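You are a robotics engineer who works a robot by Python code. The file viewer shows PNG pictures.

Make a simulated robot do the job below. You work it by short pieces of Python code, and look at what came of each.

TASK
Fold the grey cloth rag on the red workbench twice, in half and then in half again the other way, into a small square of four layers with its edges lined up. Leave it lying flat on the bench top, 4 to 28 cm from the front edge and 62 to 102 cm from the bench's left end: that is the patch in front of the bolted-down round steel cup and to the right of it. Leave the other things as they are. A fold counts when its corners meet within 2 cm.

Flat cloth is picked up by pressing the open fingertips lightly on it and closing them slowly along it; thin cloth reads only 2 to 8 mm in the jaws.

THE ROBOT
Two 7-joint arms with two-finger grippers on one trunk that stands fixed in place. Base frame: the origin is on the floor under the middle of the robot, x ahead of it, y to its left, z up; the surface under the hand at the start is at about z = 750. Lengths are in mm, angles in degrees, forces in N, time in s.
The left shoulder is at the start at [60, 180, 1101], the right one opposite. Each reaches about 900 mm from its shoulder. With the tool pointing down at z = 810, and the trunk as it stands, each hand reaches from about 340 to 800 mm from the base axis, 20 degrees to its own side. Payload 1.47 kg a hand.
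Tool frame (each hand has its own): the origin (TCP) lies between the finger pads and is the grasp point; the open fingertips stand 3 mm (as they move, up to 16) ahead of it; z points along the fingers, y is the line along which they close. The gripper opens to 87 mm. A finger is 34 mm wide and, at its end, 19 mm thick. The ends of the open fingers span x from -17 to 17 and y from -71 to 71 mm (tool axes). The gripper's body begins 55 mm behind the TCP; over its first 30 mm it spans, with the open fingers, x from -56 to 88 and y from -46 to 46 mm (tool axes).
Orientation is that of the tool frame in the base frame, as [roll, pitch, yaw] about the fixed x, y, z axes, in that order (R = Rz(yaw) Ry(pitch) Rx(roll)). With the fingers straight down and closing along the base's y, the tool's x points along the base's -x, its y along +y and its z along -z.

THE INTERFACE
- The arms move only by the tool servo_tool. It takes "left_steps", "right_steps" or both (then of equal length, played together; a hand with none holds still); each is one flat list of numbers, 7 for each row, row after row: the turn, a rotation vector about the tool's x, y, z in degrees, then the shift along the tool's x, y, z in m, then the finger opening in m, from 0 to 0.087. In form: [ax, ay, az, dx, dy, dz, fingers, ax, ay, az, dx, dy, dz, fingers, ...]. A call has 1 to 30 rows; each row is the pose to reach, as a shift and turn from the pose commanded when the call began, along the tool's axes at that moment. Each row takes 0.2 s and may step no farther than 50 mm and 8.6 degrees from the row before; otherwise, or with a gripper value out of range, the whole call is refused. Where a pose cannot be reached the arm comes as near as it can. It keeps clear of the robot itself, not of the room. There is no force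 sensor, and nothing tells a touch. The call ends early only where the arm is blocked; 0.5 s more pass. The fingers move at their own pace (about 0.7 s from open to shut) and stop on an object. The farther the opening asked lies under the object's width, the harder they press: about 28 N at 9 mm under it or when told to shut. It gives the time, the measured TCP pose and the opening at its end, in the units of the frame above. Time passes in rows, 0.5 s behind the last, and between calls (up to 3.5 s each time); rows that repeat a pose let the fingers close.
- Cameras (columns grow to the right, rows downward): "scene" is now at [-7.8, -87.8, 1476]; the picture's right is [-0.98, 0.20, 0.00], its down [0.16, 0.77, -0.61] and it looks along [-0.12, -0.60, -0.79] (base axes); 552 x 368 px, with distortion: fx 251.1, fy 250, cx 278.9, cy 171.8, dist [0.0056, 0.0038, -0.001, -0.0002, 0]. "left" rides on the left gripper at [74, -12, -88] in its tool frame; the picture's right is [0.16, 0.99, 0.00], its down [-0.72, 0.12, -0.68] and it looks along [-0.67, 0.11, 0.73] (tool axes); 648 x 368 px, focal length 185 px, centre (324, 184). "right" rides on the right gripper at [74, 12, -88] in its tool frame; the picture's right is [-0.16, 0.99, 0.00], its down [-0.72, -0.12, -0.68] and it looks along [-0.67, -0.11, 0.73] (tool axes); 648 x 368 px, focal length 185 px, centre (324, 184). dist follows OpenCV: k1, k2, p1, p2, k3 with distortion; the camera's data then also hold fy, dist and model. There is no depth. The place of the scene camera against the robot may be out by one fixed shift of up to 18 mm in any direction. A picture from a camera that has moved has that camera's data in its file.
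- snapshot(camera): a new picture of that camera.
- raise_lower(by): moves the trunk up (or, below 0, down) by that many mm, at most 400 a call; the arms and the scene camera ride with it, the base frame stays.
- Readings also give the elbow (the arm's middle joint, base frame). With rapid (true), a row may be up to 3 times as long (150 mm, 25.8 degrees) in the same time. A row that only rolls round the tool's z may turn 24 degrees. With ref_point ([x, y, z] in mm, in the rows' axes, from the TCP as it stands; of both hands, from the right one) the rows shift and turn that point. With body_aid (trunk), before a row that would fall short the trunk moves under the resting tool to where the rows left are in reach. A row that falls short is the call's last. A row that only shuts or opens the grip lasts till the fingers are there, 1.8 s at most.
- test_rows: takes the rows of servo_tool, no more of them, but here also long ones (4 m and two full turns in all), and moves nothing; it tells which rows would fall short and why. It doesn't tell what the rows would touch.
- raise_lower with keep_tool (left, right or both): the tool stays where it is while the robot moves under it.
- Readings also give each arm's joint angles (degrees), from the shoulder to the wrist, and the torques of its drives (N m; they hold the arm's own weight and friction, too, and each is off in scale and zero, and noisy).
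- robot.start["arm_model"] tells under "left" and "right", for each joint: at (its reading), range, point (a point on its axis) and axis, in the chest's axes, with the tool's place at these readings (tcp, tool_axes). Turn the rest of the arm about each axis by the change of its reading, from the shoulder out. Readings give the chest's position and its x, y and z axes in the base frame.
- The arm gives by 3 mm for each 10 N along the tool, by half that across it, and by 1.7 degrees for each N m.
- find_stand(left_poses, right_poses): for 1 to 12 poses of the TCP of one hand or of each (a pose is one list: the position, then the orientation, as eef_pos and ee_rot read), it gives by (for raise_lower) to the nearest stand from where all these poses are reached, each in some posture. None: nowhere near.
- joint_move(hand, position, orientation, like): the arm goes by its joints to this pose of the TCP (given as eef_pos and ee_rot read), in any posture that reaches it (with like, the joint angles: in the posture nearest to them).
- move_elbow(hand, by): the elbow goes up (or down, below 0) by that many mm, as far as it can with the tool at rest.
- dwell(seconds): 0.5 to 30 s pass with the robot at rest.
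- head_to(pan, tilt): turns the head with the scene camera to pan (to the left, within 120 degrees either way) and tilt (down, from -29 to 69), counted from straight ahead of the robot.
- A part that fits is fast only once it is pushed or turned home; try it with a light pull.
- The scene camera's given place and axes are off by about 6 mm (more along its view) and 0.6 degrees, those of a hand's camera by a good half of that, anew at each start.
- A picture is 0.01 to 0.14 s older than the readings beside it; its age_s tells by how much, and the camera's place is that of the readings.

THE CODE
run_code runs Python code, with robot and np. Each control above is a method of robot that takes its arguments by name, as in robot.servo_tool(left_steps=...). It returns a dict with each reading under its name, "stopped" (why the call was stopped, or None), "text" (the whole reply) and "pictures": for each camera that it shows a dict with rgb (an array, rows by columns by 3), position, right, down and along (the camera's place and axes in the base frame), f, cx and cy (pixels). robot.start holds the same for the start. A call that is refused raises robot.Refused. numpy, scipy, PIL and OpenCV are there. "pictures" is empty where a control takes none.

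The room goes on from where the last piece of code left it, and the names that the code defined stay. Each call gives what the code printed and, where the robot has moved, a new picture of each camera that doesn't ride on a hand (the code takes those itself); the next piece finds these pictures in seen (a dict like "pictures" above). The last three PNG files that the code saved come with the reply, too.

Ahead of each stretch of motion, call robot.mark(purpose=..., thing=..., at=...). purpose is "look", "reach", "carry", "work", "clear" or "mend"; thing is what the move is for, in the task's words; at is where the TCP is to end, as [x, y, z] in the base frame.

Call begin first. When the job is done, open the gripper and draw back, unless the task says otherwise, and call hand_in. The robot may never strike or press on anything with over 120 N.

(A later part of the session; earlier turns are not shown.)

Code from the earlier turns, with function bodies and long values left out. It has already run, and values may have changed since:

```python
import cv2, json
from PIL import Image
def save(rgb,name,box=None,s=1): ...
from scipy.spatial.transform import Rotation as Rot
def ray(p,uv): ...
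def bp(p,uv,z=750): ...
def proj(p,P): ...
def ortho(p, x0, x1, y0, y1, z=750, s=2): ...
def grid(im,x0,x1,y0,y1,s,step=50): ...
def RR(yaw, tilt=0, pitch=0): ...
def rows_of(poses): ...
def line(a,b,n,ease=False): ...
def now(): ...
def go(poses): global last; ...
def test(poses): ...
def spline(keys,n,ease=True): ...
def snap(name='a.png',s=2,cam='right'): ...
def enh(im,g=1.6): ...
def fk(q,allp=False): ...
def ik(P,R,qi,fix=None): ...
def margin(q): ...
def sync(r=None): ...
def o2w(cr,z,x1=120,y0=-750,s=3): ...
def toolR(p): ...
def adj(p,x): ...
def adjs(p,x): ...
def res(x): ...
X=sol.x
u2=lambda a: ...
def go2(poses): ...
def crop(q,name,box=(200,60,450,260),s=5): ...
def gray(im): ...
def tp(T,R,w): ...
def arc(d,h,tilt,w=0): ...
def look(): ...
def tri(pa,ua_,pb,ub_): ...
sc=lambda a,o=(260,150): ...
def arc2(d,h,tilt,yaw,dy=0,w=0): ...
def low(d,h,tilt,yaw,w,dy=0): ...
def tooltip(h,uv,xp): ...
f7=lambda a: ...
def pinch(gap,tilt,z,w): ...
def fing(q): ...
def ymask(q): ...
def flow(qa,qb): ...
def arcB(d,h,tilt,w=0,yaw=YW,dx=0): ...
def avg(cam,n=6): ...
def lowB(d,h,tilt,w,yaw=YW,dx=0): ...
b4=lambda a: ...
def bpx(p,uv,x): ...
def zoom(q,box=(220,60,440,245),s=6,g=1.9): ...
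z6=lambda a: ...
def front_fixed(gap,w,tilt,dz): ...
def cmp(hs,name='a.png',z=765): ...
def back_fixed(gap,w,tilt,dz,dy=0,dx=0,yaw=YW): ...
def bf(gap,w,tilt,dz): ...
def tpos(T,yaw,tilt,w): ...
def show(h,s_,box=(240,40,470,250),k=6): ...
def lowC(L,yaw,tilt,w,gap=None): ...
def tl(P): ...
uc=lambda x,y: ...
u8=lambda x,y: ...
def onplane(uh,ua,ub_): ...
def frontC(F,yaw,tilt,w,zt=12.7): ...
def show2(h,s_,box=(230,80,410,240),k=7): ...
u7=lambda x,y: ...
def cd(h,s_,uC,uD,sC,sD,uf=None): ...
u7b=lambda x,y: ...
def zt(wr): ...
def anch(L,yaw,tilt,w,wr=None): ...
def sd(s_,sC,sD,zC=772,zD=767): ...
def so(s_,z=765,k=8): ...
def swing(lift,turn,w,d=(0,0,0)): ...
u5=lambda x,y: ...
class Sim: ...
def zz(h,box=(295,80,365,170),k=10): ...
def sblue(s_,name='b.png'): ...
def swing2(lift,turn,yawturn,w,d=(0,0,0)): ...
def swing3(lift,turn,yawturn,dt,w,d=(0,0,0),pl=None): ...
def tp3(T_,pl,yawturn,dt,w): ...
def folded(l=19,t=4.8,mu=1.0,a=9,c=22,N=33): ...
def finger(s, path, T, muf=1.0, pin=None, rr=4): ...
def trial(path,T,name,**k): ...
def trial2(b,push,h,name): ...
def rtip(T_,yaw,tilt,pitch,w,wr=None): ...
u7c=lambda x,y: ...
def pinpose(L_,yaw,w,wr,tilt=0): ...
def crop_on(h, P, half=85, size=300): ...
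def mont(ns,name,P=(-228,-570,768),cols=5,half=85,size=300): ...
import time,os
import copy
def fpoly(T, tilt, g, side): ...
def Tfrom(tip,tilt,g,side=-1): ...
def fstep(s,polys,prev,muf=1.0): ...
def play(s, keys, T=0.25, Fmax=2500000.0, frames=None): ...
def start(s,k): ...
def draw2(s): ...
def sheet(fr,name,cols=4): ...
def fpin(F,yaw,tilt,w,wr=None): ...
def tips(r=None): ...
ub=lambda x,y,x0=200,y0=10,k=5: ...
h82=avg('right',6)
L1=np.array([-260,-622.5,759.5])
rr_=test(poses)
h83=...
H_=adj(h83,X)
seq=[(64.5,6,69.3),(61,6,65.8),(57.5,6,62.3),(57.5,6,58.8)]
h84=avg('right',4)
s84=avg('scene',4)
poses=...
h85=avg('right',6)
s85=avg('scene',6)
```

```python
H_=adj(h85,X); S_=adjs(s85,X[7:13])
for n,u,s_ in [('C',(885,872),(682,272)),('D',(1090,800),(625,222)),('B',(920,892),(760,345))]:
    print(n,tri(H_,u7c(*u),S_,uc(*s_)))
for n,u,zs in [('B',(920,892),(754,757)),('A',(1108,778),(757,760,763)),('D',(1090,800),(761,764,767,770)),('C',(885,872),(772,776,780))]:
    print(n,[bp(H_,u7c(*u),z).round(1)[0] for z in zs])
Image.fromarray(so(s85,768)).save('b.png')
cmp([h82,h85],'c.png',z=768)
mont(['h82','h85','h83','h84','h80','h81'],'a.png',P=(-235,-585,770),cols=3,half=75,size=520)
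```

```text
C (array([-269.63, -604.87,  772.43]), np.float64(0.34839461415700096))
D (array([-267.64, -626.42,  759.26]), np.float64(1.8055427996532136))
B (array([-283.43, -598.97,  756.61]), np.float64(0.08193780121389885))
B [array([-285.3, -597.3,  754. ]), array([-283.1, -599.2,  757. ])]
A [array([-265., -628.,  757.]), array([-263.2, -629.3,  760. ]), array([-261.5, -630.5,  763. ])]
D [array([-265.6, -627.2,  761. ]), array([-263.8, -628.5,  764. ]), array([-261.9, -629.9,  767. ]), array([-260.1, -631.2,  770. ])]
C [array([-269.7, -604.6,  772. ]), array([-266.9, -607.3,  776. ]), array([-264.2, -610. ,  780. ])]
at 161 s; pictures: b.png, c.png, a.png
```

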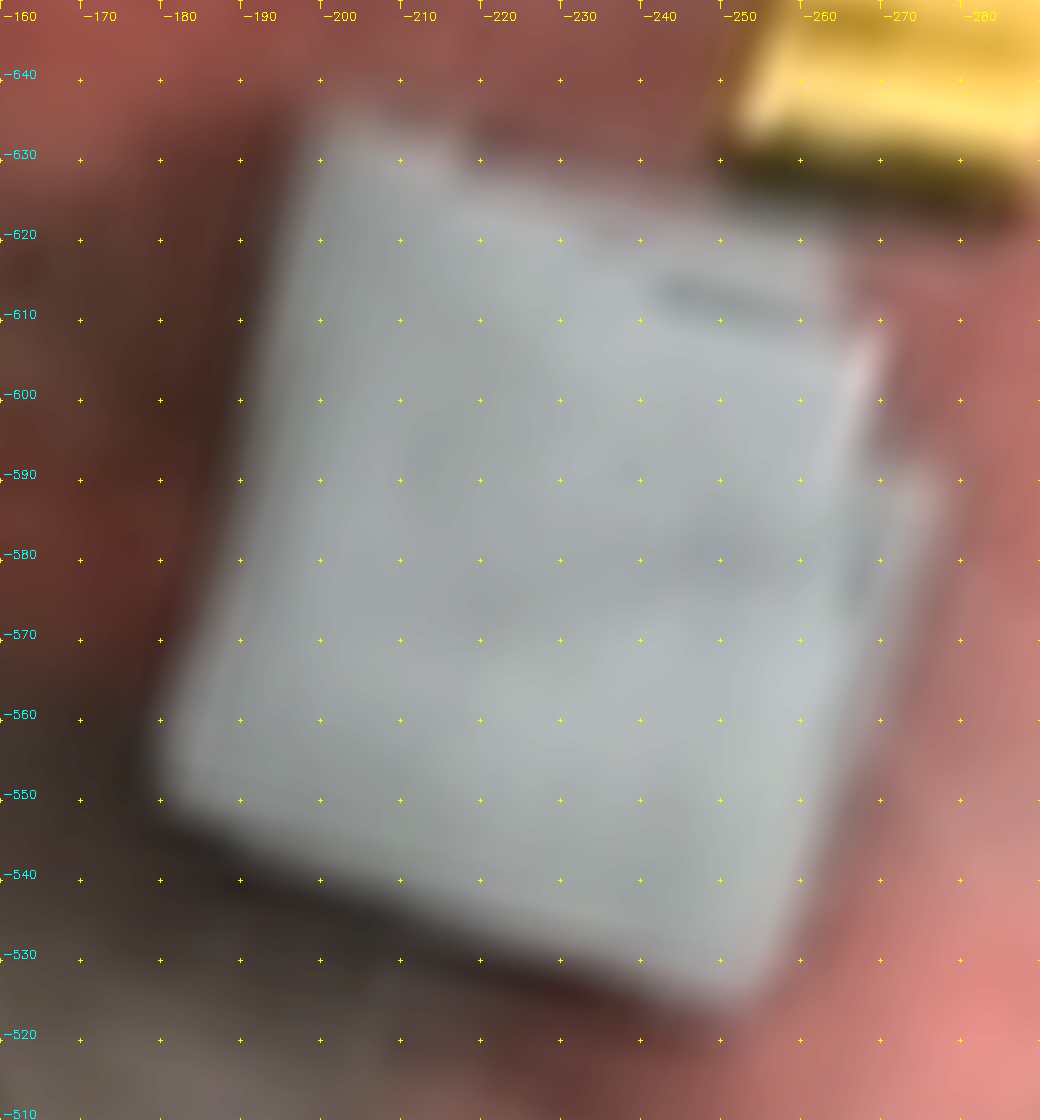

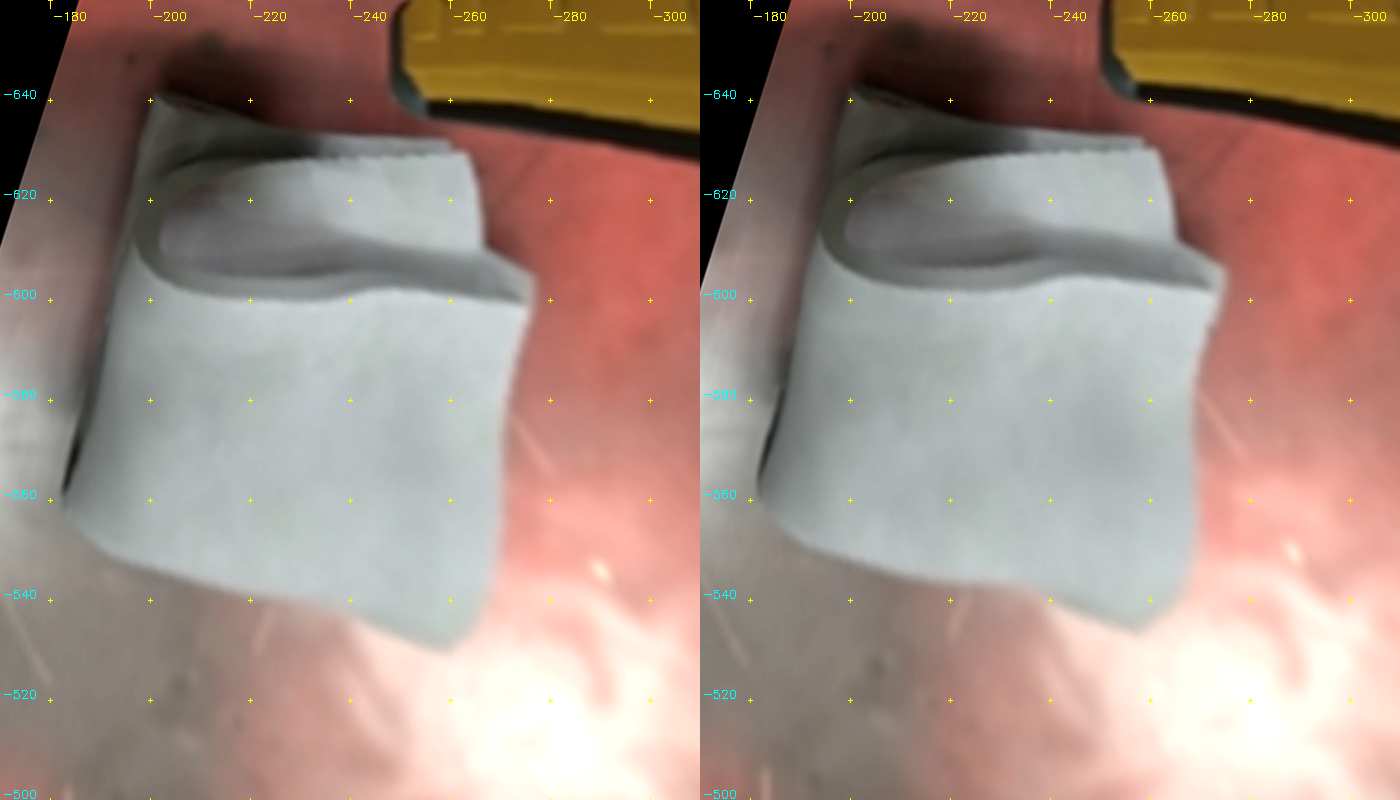

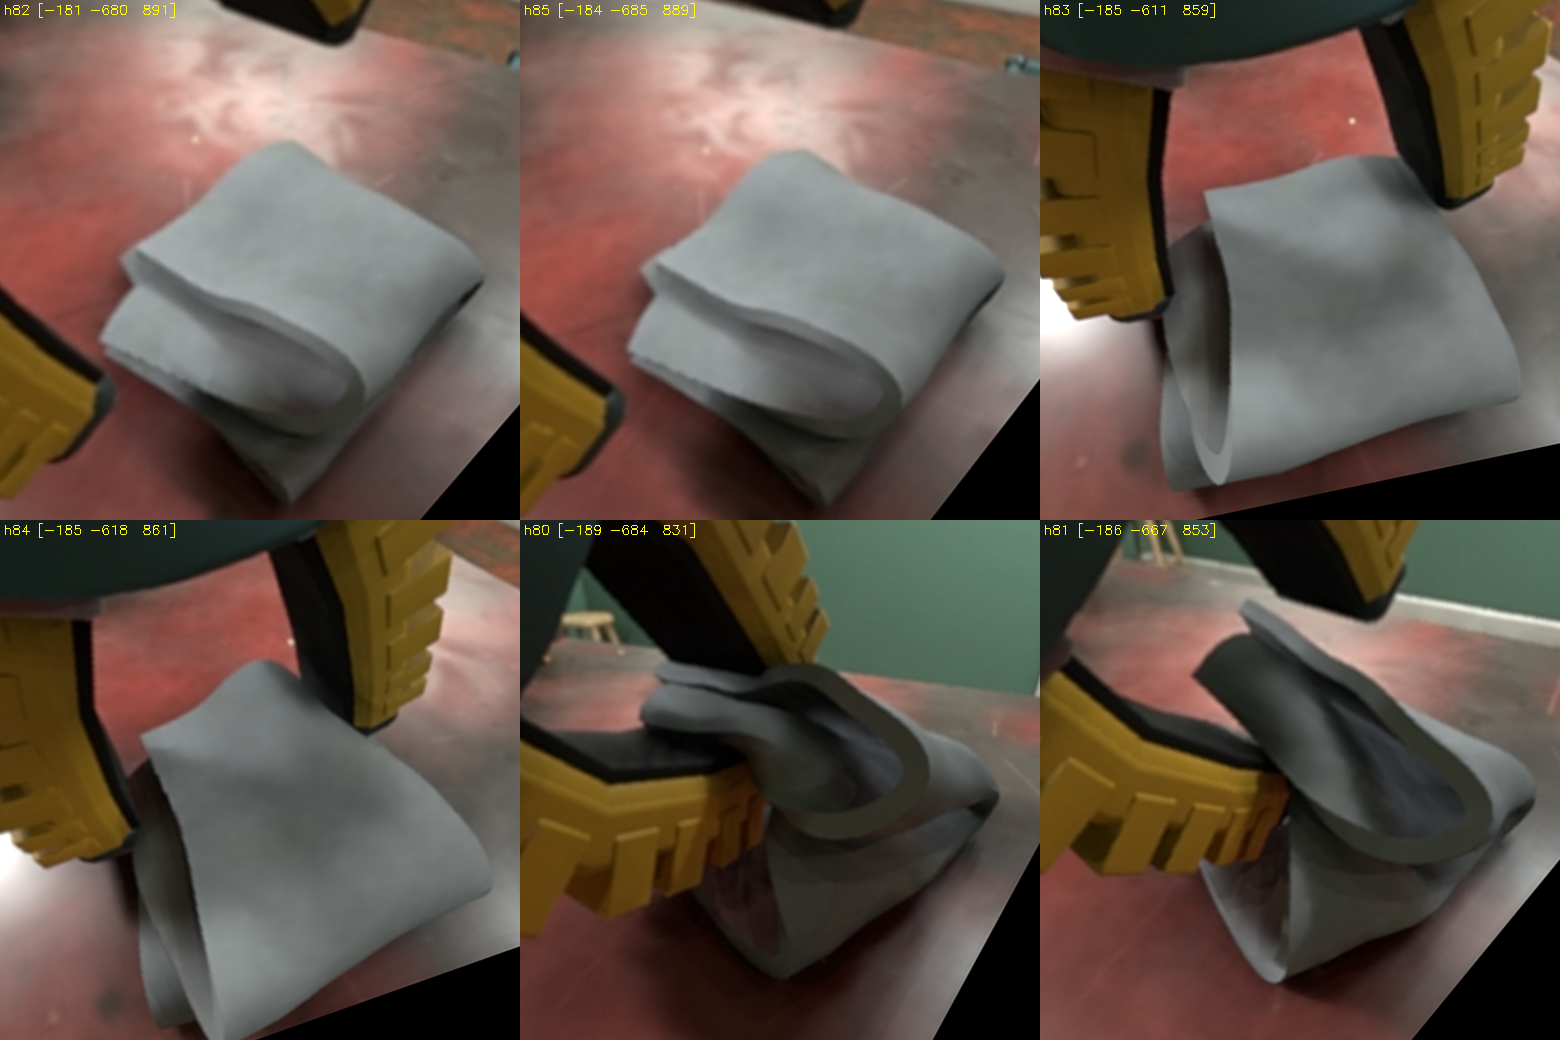

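```python
import scipy.sparse as sp
from scipy.spatial import cKDTree
class C3:
    # u: across fold 1 (u<0 outer/bottom sheet, u>0 inner/top sheet); v: along it (v<0 back half, v>0 front half = flap)
    def __init__(s,N=13,c=15,t=5.3,mu=1.0,mut=0.4,ks=1e6,ksh=1e5,alt=False,L=160):
        s.N=N; s.t=t; s.mu=mu; s.mut=mut; s.ds=ds=L/(N-1); s.dt=4e-4; s.kc=1.5e5; s.damp=12
        g=np.linspace(-L/2,L/2,N); U,V=np.meshgrid(g,g,indexing='ij'); s.uv=np.c_[U.ravel(),V.ravel()]; n=s.n=N*N; I=np.arange(n).reshape(N,N); s.I=I
        T=[]
        for i in range(N-1):
            for j in range(N-1):
                a,b,c_,d=I[i,j],I[i+1,j],I[i+1,j+1],I[i,j+1]
                T+=[(a,b,d),(b,c_,d)] if (alt and (i+j)%2) else [(a,b,c_),(a,c_,d)]
        s.T=T=np.array(T); E={}
        for tr in T:
            for k in range(3): E.setdefault(tuple(sorted((tr[k],tr[(k+1)%3]))),[]).append(tr[(k+2)%3])
        e=np.array(list(E)); s.L0=np.linalg.norm(s.uv[e[:,0]]-s.uv[e[:,1]],axis=1); s.k=np.where(s.L0>ds*1.2,ksh,ks); m=len(e)
        s.D=sp.csr_matrix((np.r_[-np.ones(m),np.ones(m)],(np.r_[0:m,0:m],np.r_[e[:,0],e[:,1]])),(m,n)); s.Dt=s.D.T.tocsr()
        K=np.zeros((n,n)); cot=lambda p,q:(p@q)/abs(p[0]*q[1]-p[1]*q[0])
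        for (a,b),o in E.items():
            if len(o)<2: continue
            p=s.uv; e0=p[b]-p[a]; c01=cot(e0,p[o[0]]-p[a]); c02=cot(e0,p[o[1]]-p[a]); c03=cot(-e0,p[o[0]]-p[b]); c04=cot(-e0,p[o[1]]-p[b])
            w=np.array([c03+c04,c01+c02,-c01-c03,-c02-c04]); ix=[a,b,o[0],o[1]]; K[np.ix_(ix,ix)]+=np.outer(w,w)/ds**2
        s.K=sp.csr_matrix(K*(9810/ds**2*c**3))
        s.S=sp.vstack([sp.eye(n),abs(s.D)*0.5]).tocsr(); s.St=s.S.T.tocsr(); s.puv=s.S@s.uv; s.np=s.S.shape[0]
        s.VT=sp.csr_matrix((np.ones(T.size),(T.ravel(),np.repeat(np.arange(len(T)),3))),(n,len(T)))
        tu=np.c_[s.uv,np.zeros(n)][T]; pp=np.c_[s.puv,np.zeros(s.np)]; ii,jj=np.meshgrid(np.arange(s.np),np.arange(len(T)),indexing='ij')
        b=s.bary(pp[ii.ravel()],tu[jj.ravel()]); s.ok=(np.linalg.norm(pp[ii.ravel()]-(b[:,:,None]*tu[jj.ravel()]).sum(1),axis=1)>0.69*ds).reshape(ii.shape)
        s.w=np.outer(np.r_[.5,np.ones(N-2),.5],np.r_[.5,np.ones(N-2),.5]).ravel()
        s.v=np.zeros((n,3)); s.h=np.zeros((2*s.np,3)); s.eg=np.zeros((n,2)); s.cl=[]; s.it=0; s.ext=None
    @staticmethod
    def bary(p,t):
        a=t[:,0]; ab=t[:,1]-a; ac=t[:,2]-a; ap=p-a; dot=lambda x,y:np.einsum('ij,ij->i',x,y)
        d00,d01,d11,d20,d21=dot(ab,ab),dot(ab,ac),dot(ac,ac),dot(ap,ab),dot(ap,ac); den=d00*d11-d01*d01
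        v=(d11*d20-d01*d21)/den; w=(d00*d21-d01*d20)/den; ins=(v>=0)&(w>=0)&(v+w<=1)
        q=lambda v,w:v*v*d00+w*w*d11+2*v*w*d01-2*v*d20-2*w*d21
        v1=np.clip(d20/d00,0,1); w2=np.clip(d21/d11,0,1); w3=np.clip((d21-d20+d00-d01)/(d00+d11-2*d01),0,1); z=0*v
        k=np.argmin([q(v1,z),q(z,w2),q(1-w3,w3)],0); ve=np.choose(k,[v1,z,1-w3]); we=np.choose(k,[z,w2,w3])
        v=np.where(ins,v,ve); w=np.where(ins,w,we); return np.c_[1-v-w,v,w]
    def refresh(s):
        P=s.S@s.x; tx=s.x[s.T]; fn=np.cross(tx[:,1]-tx[:,0],tx[:,2]-tx[:,0])
        if s.it%40==0 or not hasattr(s,'ci'):
            cen=tx.mean(1); d2=(P*P).sum(1)[:,None]+(cen*cen).sum(1)[None]-2*P@cen.T; i,j=np.nonzero((d2<(s.t+4+0.75*s.ds)**2)&s.ok)
            b=s.bary(P[i],tx[j]); d=np.linalg.norm(P[i]-np.einsum('ij,ijk->ik',b,tx[j]),axis=1); k=d<s.t+3; s.ci,s.cj=i[k],j[k]
        i,j=s.ci,s.cj; b=s.bary(P[i],tx[j]); r=P[i]-np.einsum('ij,ijk->ik',b,tx[j]); d=np.linalg.norm(r,axis=1)+1e-9
        pn=s.S@(s.VT@fn); key=2*i+((pn[i]*r).sum(1)>0); o=np.lexsort((d,key)); o=o[np.r_[True,key[o][1:]!=key[o][:-1]]] if len(o) else o; o=o[d[o]<s.t+0.6]
        s.key=key[o]; s.nn=r[o]/d[o,None]; m=len(o); hh=np.zeros_like(s.h); hh[s.key]=s.h[s.key]; s.h=hh
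        s.J=(s.S[i[o]]-sp.csr_matrix((b[o].ravel(),s.T[j[o]].ravel(),np.arange(0,3*m+1,3)),(m,s.n))).tocsr(); s.Jt=s.J.T
    def step(s):
        if s.it%5==0: s.refresh()
        s.it+=1; x,v=s.x,s.v; dot=lambda x,y:np.einsum('ij,ij->i',x,y)
        F=-(s.K@x)-s.damp*v; F[:,2]-=9810*s.w
        e=s.D@x; L=np.sqrt(dot(e,e)); u=e/L[:,None]; F-=s.Dt@((s.k*(L-s.L0)+100*dot(s.D@v,u))[:,None]*u)
        nn=s.nn; d=dot(s.J@x,nn); vr=s.J@v; vn=dot(vr,nn); Nf=np.maximum(s.kc*(s.t-d)-30*vn,0)*(d<s.t)
        h=s.h[s.key]+vr*s.dt; h-=dot(h,nn)[:,None]*nn; hn=np.sqrt(dot(h,h))+1e-12; h*=np.minimum(1,s.mu*Nf/s.kc/hn)[:,None]; s.h[s.key]=h
        F+=s.Jt@(Nf[:,None]*nn-s.kc*h)
        Ng=np.maximum(6e5*(s.t/2-x[:,2])-300*v[:,2],0)*(x[:,2]<s.t/2); eg=s.eg+v[:,:2]*s.dt; eg*=np.minimum(1,s.mut*Ng/4e5/(np.hypot(eg[:,0],eg[:,1])+1e-12))[:,None]; s.eg=eg
        F[:,2]+=Ng; F[:,:2]-=4e5*eg
        for idx,tg in s.cl: F[idx]+=8e5*(tg-x[idx])-300*v[idx]
        if s.ext is not None: F+=s.ext
        s.v+=F*s.dt; s.x+=s.v*s.dt
    def run(s,T):
        for i in range(int(T/s.dt)): s.step()
    def half(s,s0=0,sx=0,r=7):
        # fold 1: line along y at x=0, sheets extend to -x; s0 = top sheet shifted back at its free edge
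        al=s0/160; n_=np.array([np.cos(al),np.sin(al)]); tv=np.array([-n_[1],n_[0]]); a=s.uv@n_-sx/2; b=s.uv@tv; q=np.pi*r/2
        an=np.clip(a,-q,q)/r; xx=r*np.cos(an)-np.maximum(abs(a)-q,0)-r; zz=s.t/2+r+r*np.sin(an)
        s.x=np.c_[xx,b,zz]; s.run(.5); return s
    def cor(s): I=s.I; return dict(B=s.x[I[0,0]],A=s.x[I[-1,0]],D=s.x[I[-1,-1]],C=s.x[I[0,-1]])
    def rep(s):
        c=s.cor(); f=lambda p,q:'%s-%s(%.0f,%.0f)=%.1f'%(p,q,*(c[p]-c[q])[:2],np.linalg.norm((c[p]-c[q])[:2]))
        return ' '.join(f(*k) for k in ('AB','DC','CB','DA'))+' top %.0f'%(s.x[:,2].max()+s.t/2)
    def grab(s,idx,P=None):
        s.gi=np.array(idx); s.gP=s.x[s.gi].mean(0) if P is None else np.array(P,float); s.gl=s.x[s.gi]-s.gP; s.gR=np.zeros(3)
    def mv(s,P,rv,T,hold=()):
        n=int(T/s.dt); P=np.array(P,float); rv=np.radians(rv)
        for i in range(n):
            if i%5==0: f=(i+5)/n; tg=s.gP+(P-s.gP)*f+Rot.from_rotvec(s.gR+(rv-s.gR)*f).apply(s.gl); s.cl=[(s.gi,tg)]+list(hold)
            s.step()
        s.gP=P; s.gR=rv
    def free(s,T=.5):
        s.cl=[]; d=s.damp; s.damp=40; s.run(T); s.damp=d; s.run(.15)
    def draw(s,az=-150,el=40,k=2.6,cen=None,size=(330,380)):
        a,e=np.radians(az),np.radians(el); d=np.array([np.cos(a)*np.cos(e),np.sin(a)*np.cos(e),np.sin(e)]); r=np.cross([0,0,1],d); r/=np.linalg.norm(r); up=np.cross(d,r)
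        cen=s.x.mean(0) if cen is None else np.array(cen); X_=s.x-cen; p=np.c_[size[1]/2+k*X_@r,size[0]/2-k*X_@up]; im=np.full(size+(3,),255,np.uint8)
        tx=s.x[s.T]; fn=np.cross(tx[:,1]-tx[:,0],tx[:,2]-tx[:,0]); fn/=np.linalg.norm(fn,axis=1)[:,None]; cu=s.uv[s.T].mean(1)
        for j in np.argsort(tx.mean(1)@d+0.3*tx.mean(1)[:,2]):
            base=np.array([[230,110,100],[110,130,240],[240,190,90],[110,210,140]][int(cu[j,0]>0)+2*int(cu[j,1]>0)]); col=base*(.45+.55*abs(fn[j]@np.array([-.3,-.3,.9])))
            q=(p[s.T[j]]*8).astype(np.int32); cv2.fillConvexPoly(im,q,tuple(int(v) for v in col),cv2.LINE_AA,3); cv2.polylines(im,[q],True,tuple(int(v*.75) for v in col),1,cv2.LINE_AA,3)
        w=s.rep().split(); cv2.putText(im,' '.join(w[:2]),(3,14),0,.42,(0,0,0)); cv2.putText(im,' '.join(w[2:]),(3,30),0,.42,(0,0,0)); return im
def fold2(s,fr=None,T=.22,rel=160,back=0):
    I=s.I; N=s.N; u=abs(s.uv[:,0]); idx=np.nonzero((s.uv[:,1]>80-1.2*s.ds)&(u>25)&(u<68))[0]; s.grab(idx); P0=s.gP.copy(); R_=P0[1]
    for an in np.linspace(0,rel,7)[1:]:
        a=np.radians(an); s.mv((P0[0],R_*np.cos(a)*0.9+R_*.1*(1-an/rel)-back*an/rel,P0[2]+0.8*R_*np.sin(a)+5*an/rel),(an,0,0),T)
        if fr is not None and an>rel*.45 and an<rel*.55: fr.append(s.draw())
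    if fr is not None: fr.append(s.draw())
    s.free()
    if fr is not None: fr.append(s.draw())
t0=time.time(); fr=[]
for ksh in (1e6,2e4):
    s=C3(ksh=ksh).half(); fr.append(s.draw()); print(ksh,s.rep(),time.time()-t0); fold2(s,fr); print(s.rep(),time.time()-t0)
sheet(fr,'a.png')
```

```text
1000000.0 A-B(-1,2)=2.2 D-C(3,2)=3.1 C-B(-1,160)=160.0 D-A(3,160)=160.0 top 16 3.0685858726501465
A-B(3,-4)=4.4 D-C(20,-27)=33.4 C-B(6,25)=25.9 D-A(24,2)=23.9 top 54 14.702763557434082
20000.0 A-B(-2,1)=2.7 D-C(3,1)=3.4 C-B(-2,160)=160.0 D-A(4,160)=160.0 top 16 17.93795895576477
A-B(-2,-5)=5.8 D-C(10,-18)=20.4 C-B(-2,16)=16.2 D-A(10,4)=11.0 top 36 29.32184863090515
at 161 s; pictures: a.png
```

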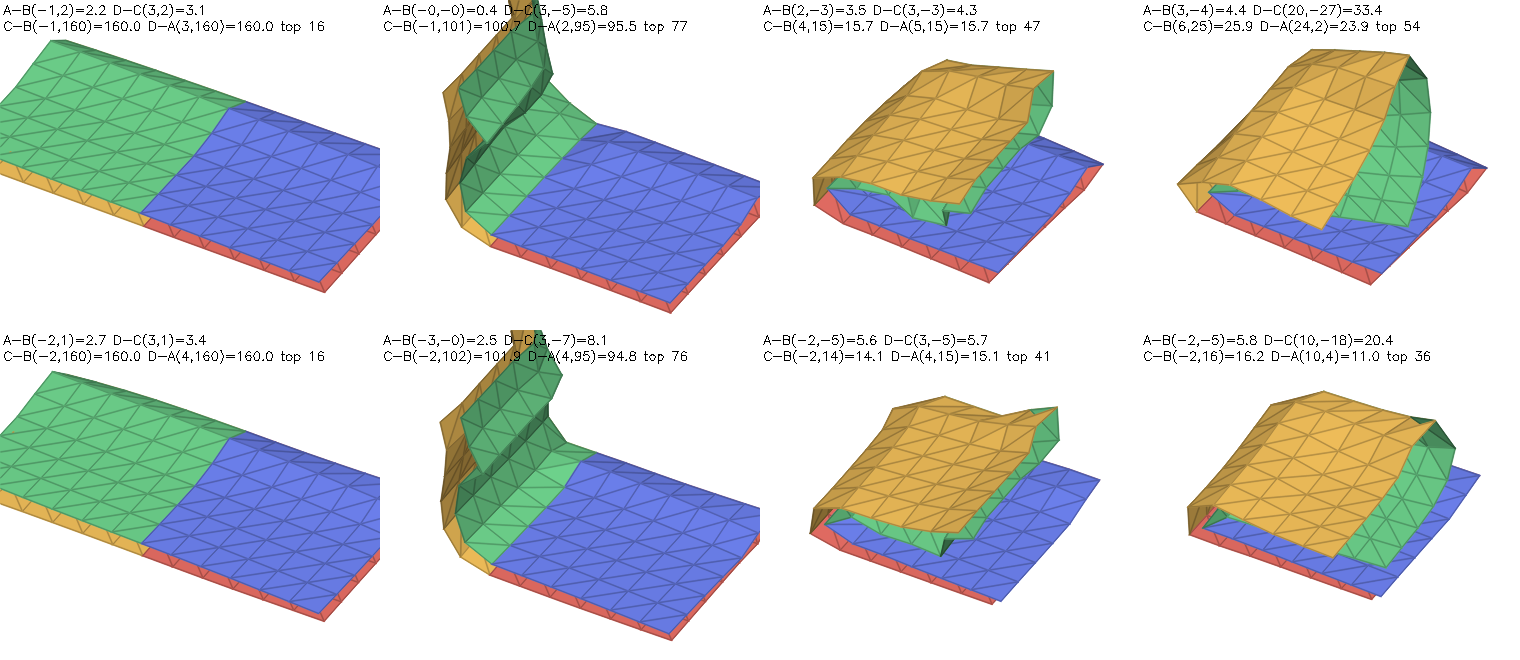

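```python
def near(s,u,v,r=1): return np.nonzero(np.hypot(s.uv[:,0]-u,s.uv[:,1]-v)<=r)[0]
def pullC(s,d=12):
    iD=near(s,80,80,1.1*s.ds); hold=[(iD,s.x[iD].copy())]; s.grab(near(s,-80,80,1.1*s.ds)); s.mv(s.gP+[0.4*d,-d,0],(0,0,0),.25,hold); a=s.rep(); s.cl=hold; s.damp=40; s.run(.3); s.damp=12; s.free(.15); return a
def lift3(s):
    idx=np.r_[near(s,73,73,s.ds),near(s,73,-73,s.ds),near(s,-73,73,s.ds)]; s.grab(idx); P=s.gP.copy()
    s.mv(P+[0,5,25],(-25,0,0),.2); s.mv(P+[0,12,55],(-50,0,0),.25); s.mv(P+[0,-2,30],(-25,0,0),.2); s.mv(P+[0,-14,6],(-5,0,0),.2); s.free(.3)
import multiprocessing as mp
def job(p):
    s=C3(**p).half(); out=[str(p),'flat '+s.rep()]; fr=[]; fold2(s,back=14); out.append('fold '+s.rep()); fr.append(s.draw())
    a=pullC(s); out.append('pull '+a); out.append('rel  '+s.rep()); fr.append(s.draw()); lift3(s); out.append('lift '+s.rep()); fr.append(s.draw())
    a=pullC(s); out.append('rel2 '+s.rep()); fr.append(s.draw()); return out,fr
def pmap(f,ps):
    ctx=mp.get_context('fork'); res={}; q=ctx.Queue()
    def w(ks):
        for k in ks:
            try: q.put((k,f(ps[k])))
            except Exception as e: q.put((k,([repr(e)],[])))
    pr=[ctx.Process(target=w,args=(list(range(len(ps)))[i::2],)) for i in range(2)]; [p.start() for p in pr]
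    for _ in ps: k,v=q.get(); res[k]=v
    [p.join() for p in pr]; return [res[k] for k in range(len(ps))]
def showres(R_,name='a.png',cols=4):
    fr=[]
    for out,f in R_: print('\n'.join(out)); fr+=f
    if fr: sheet(fr,name,cols)
t0=time.time()
showres(pmap(job,[dict(c=19,ksh=3e4),dict(c=19,ksh=1.2e5),dict(c=19,ksh=6e4,alt=True),dict(c=16,ksh=6e4)])); print(time.time()-t0)
```

```text
{'c': 19, 'ksh': 30000.0}
flat A-B(-3,1)=2.9 D-C(4,1)=3.8 C-B(-2,160)=160.0 D-A(4,160)=160.0 top 15
fold A-B(-2,-5)=5.8 D-C(10,-19)=21.2 C-B(-3,10)=10.8 D-A(9,-3)=9.9 top 35
pull A-B(-2,-5)=5.8 D-C(5,-7)=8.5 C-B(2,-1)=2.6 D-A(9,-3)=9.8 top 33
rel  A-B(-2,-5)=5.9 D-C(9,-19)=20.6 C-B(-2,11)=10.8 D-A(9,-3)=9.7 top 35
lift A-B(14,-25)=28.6 D-C(9,-19)=20.9 C-B(15,-6)=15.9 D-A(10,0)=10.2 top 40
rel2 A-B(14,-25)=28.6 D-C(4,-8)=8.9 C-B(20,-17)=26.0 D-A(10,0)=10.4 top 37
{'c': 19, 'ksh': 120000.0}
flat A-B(-2,2)=2.9 D-C(3,2)=3.6 C-B(-1,160)=160.0 D-A(4,160)=160.0 top 16
fold A-B(-1,-4)=4.2 D-C(12,-22)=25.4 C-B(1,15)=14.9 D-A(14,-3)=14.7 top 47
pull A-B(-1,-4)=4.2 D-C(7,-11)=12.7 C-B(6,3)=7.1 D-A(14,-3)=14.6 top 46
rel  A-B(-1,-4)=4.2 D-C(11,-21)=23.8 C-B(2,14)=14.2 D-A(14,-3)=14.6 top 47
lift A-B(15,-22)=26.3 D-C(14,-23)=27.2 C-B(20,0)=20.3 D-A(19,-2)=19.3 top 49
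rel2 A-B(15,-22)=26.2 D-C(9,-16)=18.0 C-B(25,-8)=26.2 D-A(19,-2)=19.2 top 49
{'c': 19, 'ksh': 60000.0, 'alt': True}
flat A-B(0,0)=0.3 D-C(0,-0)=0.3 C-B(-0,160)=160.0 D-A(-0,160)=160.0 top 16
fold A-B(2,-6)=6.4 D-C(10,-22)=24.0 C-B(-2,14)=14.1 D-A(6,-2)=6.2 top 43
pull A-B(2,-6)=6.5 D-C(5,-10)=11.2 C-B(2,2)=3.4 D-A(6,-1)=6.0 top 43
rel  A-B(2,-6)=6.5 D-C(10,-21)=23.0 C-B(-2,14)=13.7 D-A(6,-1)=5.9 top 43
lift A-B(20,-26)=32.6 D-C(12,-23)=25.8 C-B(16,-0)=15.9 D-A(8,2)=8.5 top 47
rel2 A-B(20,-26)=32.5 D-C(9,-18)=19.7 C-B(19,-6)=19.8 D-A(8,2)=8.4 top 45
{'c': 16, 'ksh': 60000.0}
flat A-B(-2,2)=2.5 D-C(3,1)=3.2 C-B(-1,160)=160.0 D-A(4,160)=160.0 top 16
fold A-B(-1,-4)=4.2 D-C(9,-20)=21.6 C-B(2,12)=12.0 D-A(13,-4)=13.2 top 44
pull A-B(-1,-4)=4.2 D-C(4,-8)=8.8 C-B(7,-0)=7.0 D-A(13,-4)=13.1 top 40
rel  A-B(-1,-4)=4.3 D-C(8,-19)=20.5 C-B(3,11)=11.6 D-A(13,-4)=13.2 top 42
lift A-B(16,-24)=28.8 D-C(11,-21)=23.4 C-B(20,-3)=20.4 D-A(15,0)=15.2 top 48
rel2 A-B(16,-24)=28.7 D-C(6,-12)=13.7 C-B(25,-12)=27.3 D-A(15,0)=15.3 top 45
63.12210965156555
at 161 s; pictures: a.png
```

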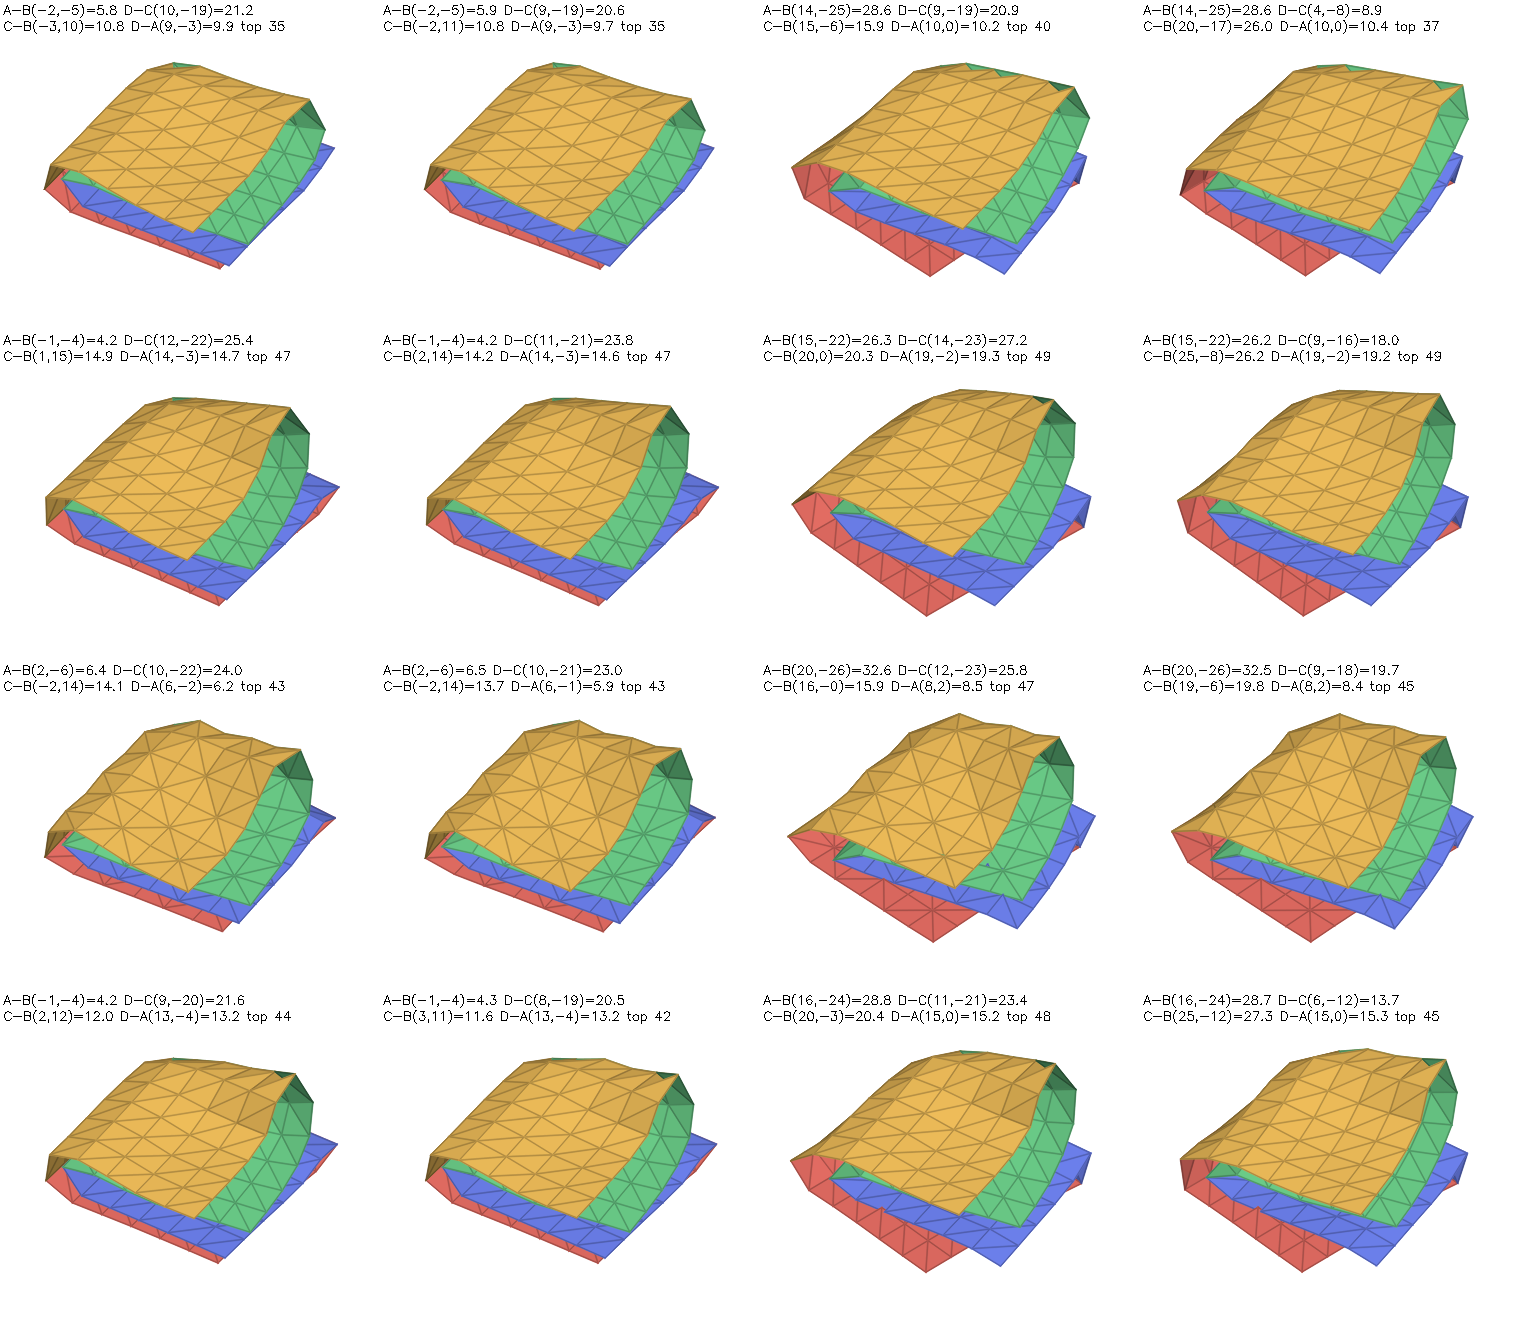

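```python
PS=[dict(c=19,ksh=6e4,alt=True,t=5.6),dict(c=19,ksh=1.2e5,t=5.6)]
def job(a):
    p,s0,sx=a; s=C3(**p).half(s0,sx); out=[str(a),'flat '+s.rep()]; fr=[]; fold2(s,back=18); out.append('fold '+s.rep()); fr.append(s.draw())
    pullC(s); out.append('rel  '+s.rep()); fr.append(s.draw()); return out,fr
t0=time.time()
showres(pmap(job,[(p,s0,0) for s0 in (6,10,14) for p in PS])); print(time.time()-t0)
```

```text
({'c': 19, 'ksh': 60000.0, 'alt': True, 't': 5.6}, 6, 0)
flat A-B(4,-5)=6.2 D-C(-3,-5)=5.2 C-B(5,160)=160.0 D-A(-1,160)=160.0 top 17
fold A-B(4,-10)=10.9 D-C(8,-18)=20.1 C-B(3,8)=8.3 D-A(7,-1)=6.7 top 43
rel  A-B(5,-10)=11.0 D-C(7,-18)=18.9 C-B(4,8)=8.7 D-A(6,0)=6.4 top 44
({'c': 19, 'ksh': 120000.0, 't': 5.6}, 6, 0)
flat A-B(2,-2)=2.7 D-C(1,-2)=2.1 C-B(4,160)=160.0 D-A(3,160)=160.0 top 17
fold A-B(2,-8)=8.1 D-C(10,-21)=23.0 C-B(7,9)=11.6 D-A(15,-3)=15.1 top 49
rel  A-B(2,-8)=8.1 D-C(10,-20)=22.9 C-B(7,9)=11.5 D-A(15,-3)=15.0 top 49
({'c': 19, 'ksh': 60000.0, 'alt': True, 't': 5.6}, 10, 0)
flat A-B(6,-8)=9.8 D-C(-4,-7)=8.7 C-B(9,160)=160.0 D-A(-1,160)=160.0 top 17
fold A-B(5,-11)=12.1 D-C(6,-17)=18.1 C-B(6,5)=7.5 D-A(7,-2)=6.7 top 44
rel  A-B(5,-11)=12.2 D-C(5,-16)=17.3 C-B(6,5)=7.9 D-A(6,-1)=6.4 top 44
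({'c': 19, 'ksh': 120000.0, 't': 5.6}, 10, 0)
flat A-B(4,-5)=6.6 D-C(-1,-5)=4.8 C-B(8,160)=159.9 D-A(2,160)=160.1 top 17
fold A-B(4,-10)=10.8 D-C(9,-19)=20.7 C-B(10,6)=11.4 D-A(14,-3)=14.6 top 48
rel  A-B(4,-10)=10.8 D-C(10,-19)=21.5 C-B(9,7)=11.1 D-A(14,-3)=14.5 top 48
({'c': 19, 'ksh': 60000.0, 'alt': True, 't': 5.6}, 14, 0)
flat A-B(10,-12)=15.5 D-C(-8,-11)=14.0 C-B(13,159)=160.0 D-A(-5,160)=160.1 top 19
fold A-B(8,-14)=16.1 D-C(2,-14)=13.8 C-B(10,-1)=9.8 D-A(4,-1)=3.9 top 44
rel  A-B(8,-14)=16.2 D-C(1,-13)=13.0 C-B(11,-1)=10.7 D-A(4,0)=3.6 top 45
({'c': 19, 'ksh': 120000.0, 't': 5.6}, 14, 0)
flat A-B(7,-8)=11.1 D-C(-5,-8)=9.3 C-B(12,159)=160.0 D-A(0,160)=160.1 top 18
fold A-B(5,-13)=14.2 D-C(6,-15)=16.7 C-B(12,0)=12.1 D-A(13,-2)=13.2 top 45
rel  A-B(6,-13)=14.3 D-C(8,-17)=18.8 C-B(10,2)=10.5 D-A(13,-1)=13.0 top 45
59.956576347351074
at 161 s; pictures: a.png
```

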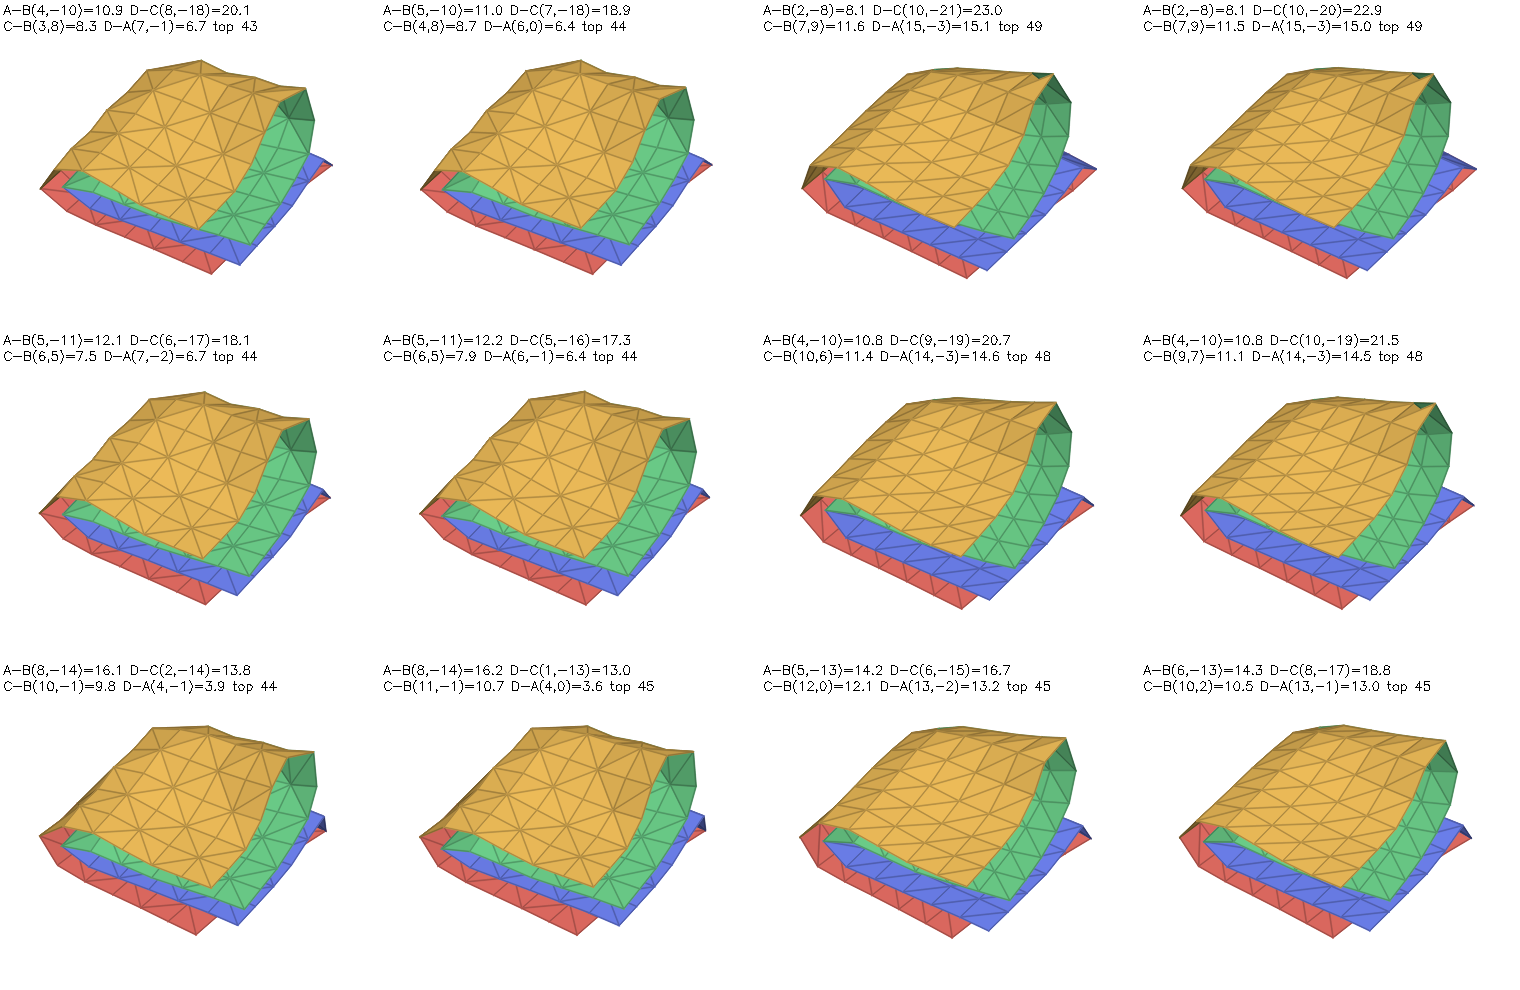

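```python
def job(p):
    s=C3(**p).half(); fold2(s,back=14); lift3(s); pullC(s,5); return s
t0=time.time(); NOW=pmap(job,PS)
for s in NOW: print(s.rep(), s.x[s.I[6,6]].round(0), {k:v.round(0) for k,v in s.cor().items()})
def job(a):
    k,ang,fan=a; s=copy.deepcopy(NOW[k]); out=[str(a)]; fr=[]
    u=abs(s.uv[:,0]); idx=np.nonzero((s.uv[:,1]>80-1.2*s.ds)&(u>35)&(u<75))[0]; s.grab(idx); P0=s.gP.copy()
    s.gl[s.uv[idx,0]<0,1]-=fan; ap=s.x[s.I[6,6]]; y0=ap[1]-8; R_=y0-P0[1]
    A_=list(np.arange(30,ang+1,30))
    for an in A_+A_[-2::-1]+[10]:
        a_=np.radians(an); s.mv((P0[0],y0-R_*np.cos(a_)+8*an/90*(1-an/180),P0[2]+0.85*R_*np.sin(a_)-8*an/180),(-an,0,0),.2)
        if an==ang: out.append('open '+s.rep()); fr.append(s.draw())
    s.free(.3); out.append('closed '+s.rep()); fr.append(s.draw()); return out,fr
showres(pmap(job,[(k,ang,6) for ang in (60,90,120) for k in (0,1)])); print(time.time()-t0)
```

```text
Traceback (most recent call last):
  File "code141", line 3, in <module>
    t0=time.time(); NOW=pmap(job,PS)
                        ~~~~^^^^^^^^
  File "code139", line 19, in pmap
    for _ in ps: k,v=q.get(); res[k]=v
                     ~~~~~^^
<run_path>.BrokenOff: this piece has run for an hour
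at 161 s; pictures: none, as the robot has not moved
```

```python
for p_ in mp.active_children(): p_.terminate()
def pmap(f,ps,tmo=240):
    ctx=mp.get_context('fork'); res={}; q=ctx.Queue()
    def w(ks):
        for k in ks:
            try: q.put((k,f(ps[k])))
            except Exception as e: q.put((k,([repr(e)],[])))
    pr=[ctx.Process(target=w,args=(list(range(len(ps)))[i::2],)) for i in range(2)]; [p.start() for p in pr]
    try:
        for _ in ps: k,v=q.get(timeout=tmo); res[k]=v
    finally: [p.terminate() for p in pr]
    return [res[k] for k in range(len(ps))]
def state(s): return dict(x=s.x,v=s.v,h=s.h,eg=s.eg)
def restore(p,st):
    s=C3(**p); s.__dict__.update({k:v.copy() for k,v in st.items()}); return s
def job(p):
    s=C3(**p).half(); fold2(s,back=14); lift3(s); pullC(s,5); return state(s)
t0=time.time(); NOW=[restore(p,st) for p,st in zip(PS,pmap(job,PS))]
for s in NOW: print(s.rep(), s.x[s.I[6,6]].round(0), {k:v.round(0) for k,v in s.cor().items()})
def job(a):
    k,ang,fan=a; s=copy.deepcopy(NOW[k]); out=[str(a)]; fr=[]
    u=abs(s.uv[:,0]); idx=np.nonzero((s.uv[:,1]>80-1.2*s.ds)&(u>35)&(u<75))[0]; s.grab(idx); P0=s.gP.copy()
    s.gl[s.uv[idx,0]<0,1]-=fan; ap=s.x[s.I[6,6]]; y0=ap[1]-8; R_=y0-P0[1]
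    A_=list(np.arange(30,ang+1,30))
    for an in A_+A_[-2::-1]+[10]:
        a_=np.radians(an); s.mv((P0[0],y0-R_*np.cos(a_)+8*an/90*(1-an/180),P0[2]+0.85*R_*np.sin(a_)-8*an/180),(-an,0,0),.2)
        if an==ang: out.append('open '+s.rep()); fr.append(s.draw())
    s.free(.3); out.append('closed '+s.rep()); fr.append(s.draw()); return out,fr
showres(pmap(job,[(k,ang,6) for ang in (60,90,120) for k in (0,1)])); print(time.time()-t0)
```

```text
A-B(21,-26)=33.4 D-C(12,-22)=25.4 C-B(17,-1)=16.7 D-A(8,3)=8.9 top 49 [  1. -26.   6.] {'B': array([-96., -82.,   3.]), 'A': array([ -76., -109.,    6.]), 'D': array([ -67., -105.,   14.]), 'C': array([-79., -83.,  19.])}
A-B(14,-21)=24.9 D-C(15,-23)=27.6 C-B(21,-0)=21.3 D-A(22,-3)=22.4 top 51 [ -1. -34.   3.] {'B': array([-101.,  -84.,    3.]), 'A': array([ -87., -105.,    7.]), 'D': array([ -65., -108.,   15.]), 'C': array([-80., -84.,  19.])}
(0, 60, 6)
open A-B(21,-26)=33.5 D-C(13,-16)=20.4 C-B(17,25)=30.3 D-A(8,35)=36.4 top 75
closed A-B(21,-26)=33.2 D-C(13,-21)=24.7 C-B(18,-1)=17.7 D-A(10,4)=10.5 top 49
(1, 60, 6)
open A-B(14,-20)=24.3 D-C(15,-15)=21.2 C-B(21,23)=30.6 D-A(22,27)=35.0 top 72
closed A-B(14,-20)=24.3 D-C(16,-23)=27.9 C-B(21,-0)=20.9 D-A(23,-4)=22.9 top 50
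(0, 90, 6)
open A-B(21,-26)=33.2 D-C(12,-8)=14.6 C-B(17,54)=56.3 D-A(8,72)=72.1 top 81
closed A-B(21,-26)=33.1 D-C(13,-21)=24.7 C-B(18,-1)=17.7 D-A(10,4)=10.5 top 49
(1, 90, 6)
open A-B(14,-19)=24.0 D-C(15,-8)=16.8 C-B(21,49)=52.9 D-A(22,60)=63.8 top 76
closed A-B(14,-20)=24.1 D-C(15,-23)=27.5 C-B(21,-1)=21.0 D-A(22,-4)=22.6 top 50
(0, 120, 6)
open A-B(21,-26)=32.9 D-C(12,1)=12.2 C-B(17,81)=82.8 D-A(8,108)=108.1 top 74
closed A-B(21,-25)=32.9 D-C(13,-21)=25.0 C-B(18,-0)=18.0 D-A(10,4)=10.7 top 49
(1, 120, 6)
open A-B(14,-19)=23.8 D-C(15,3)=15.0 C-B(21,73)=75.6 D-A(22,95)=97.4 top 72
closed A-B(14,-20)=24.1 D-C(15,-23)=27.3 C-B(21,-1)=21.0 D-A(22,-4)=22.5 top 50
54.17172837257385
at 161 s; pictures: a.png
```

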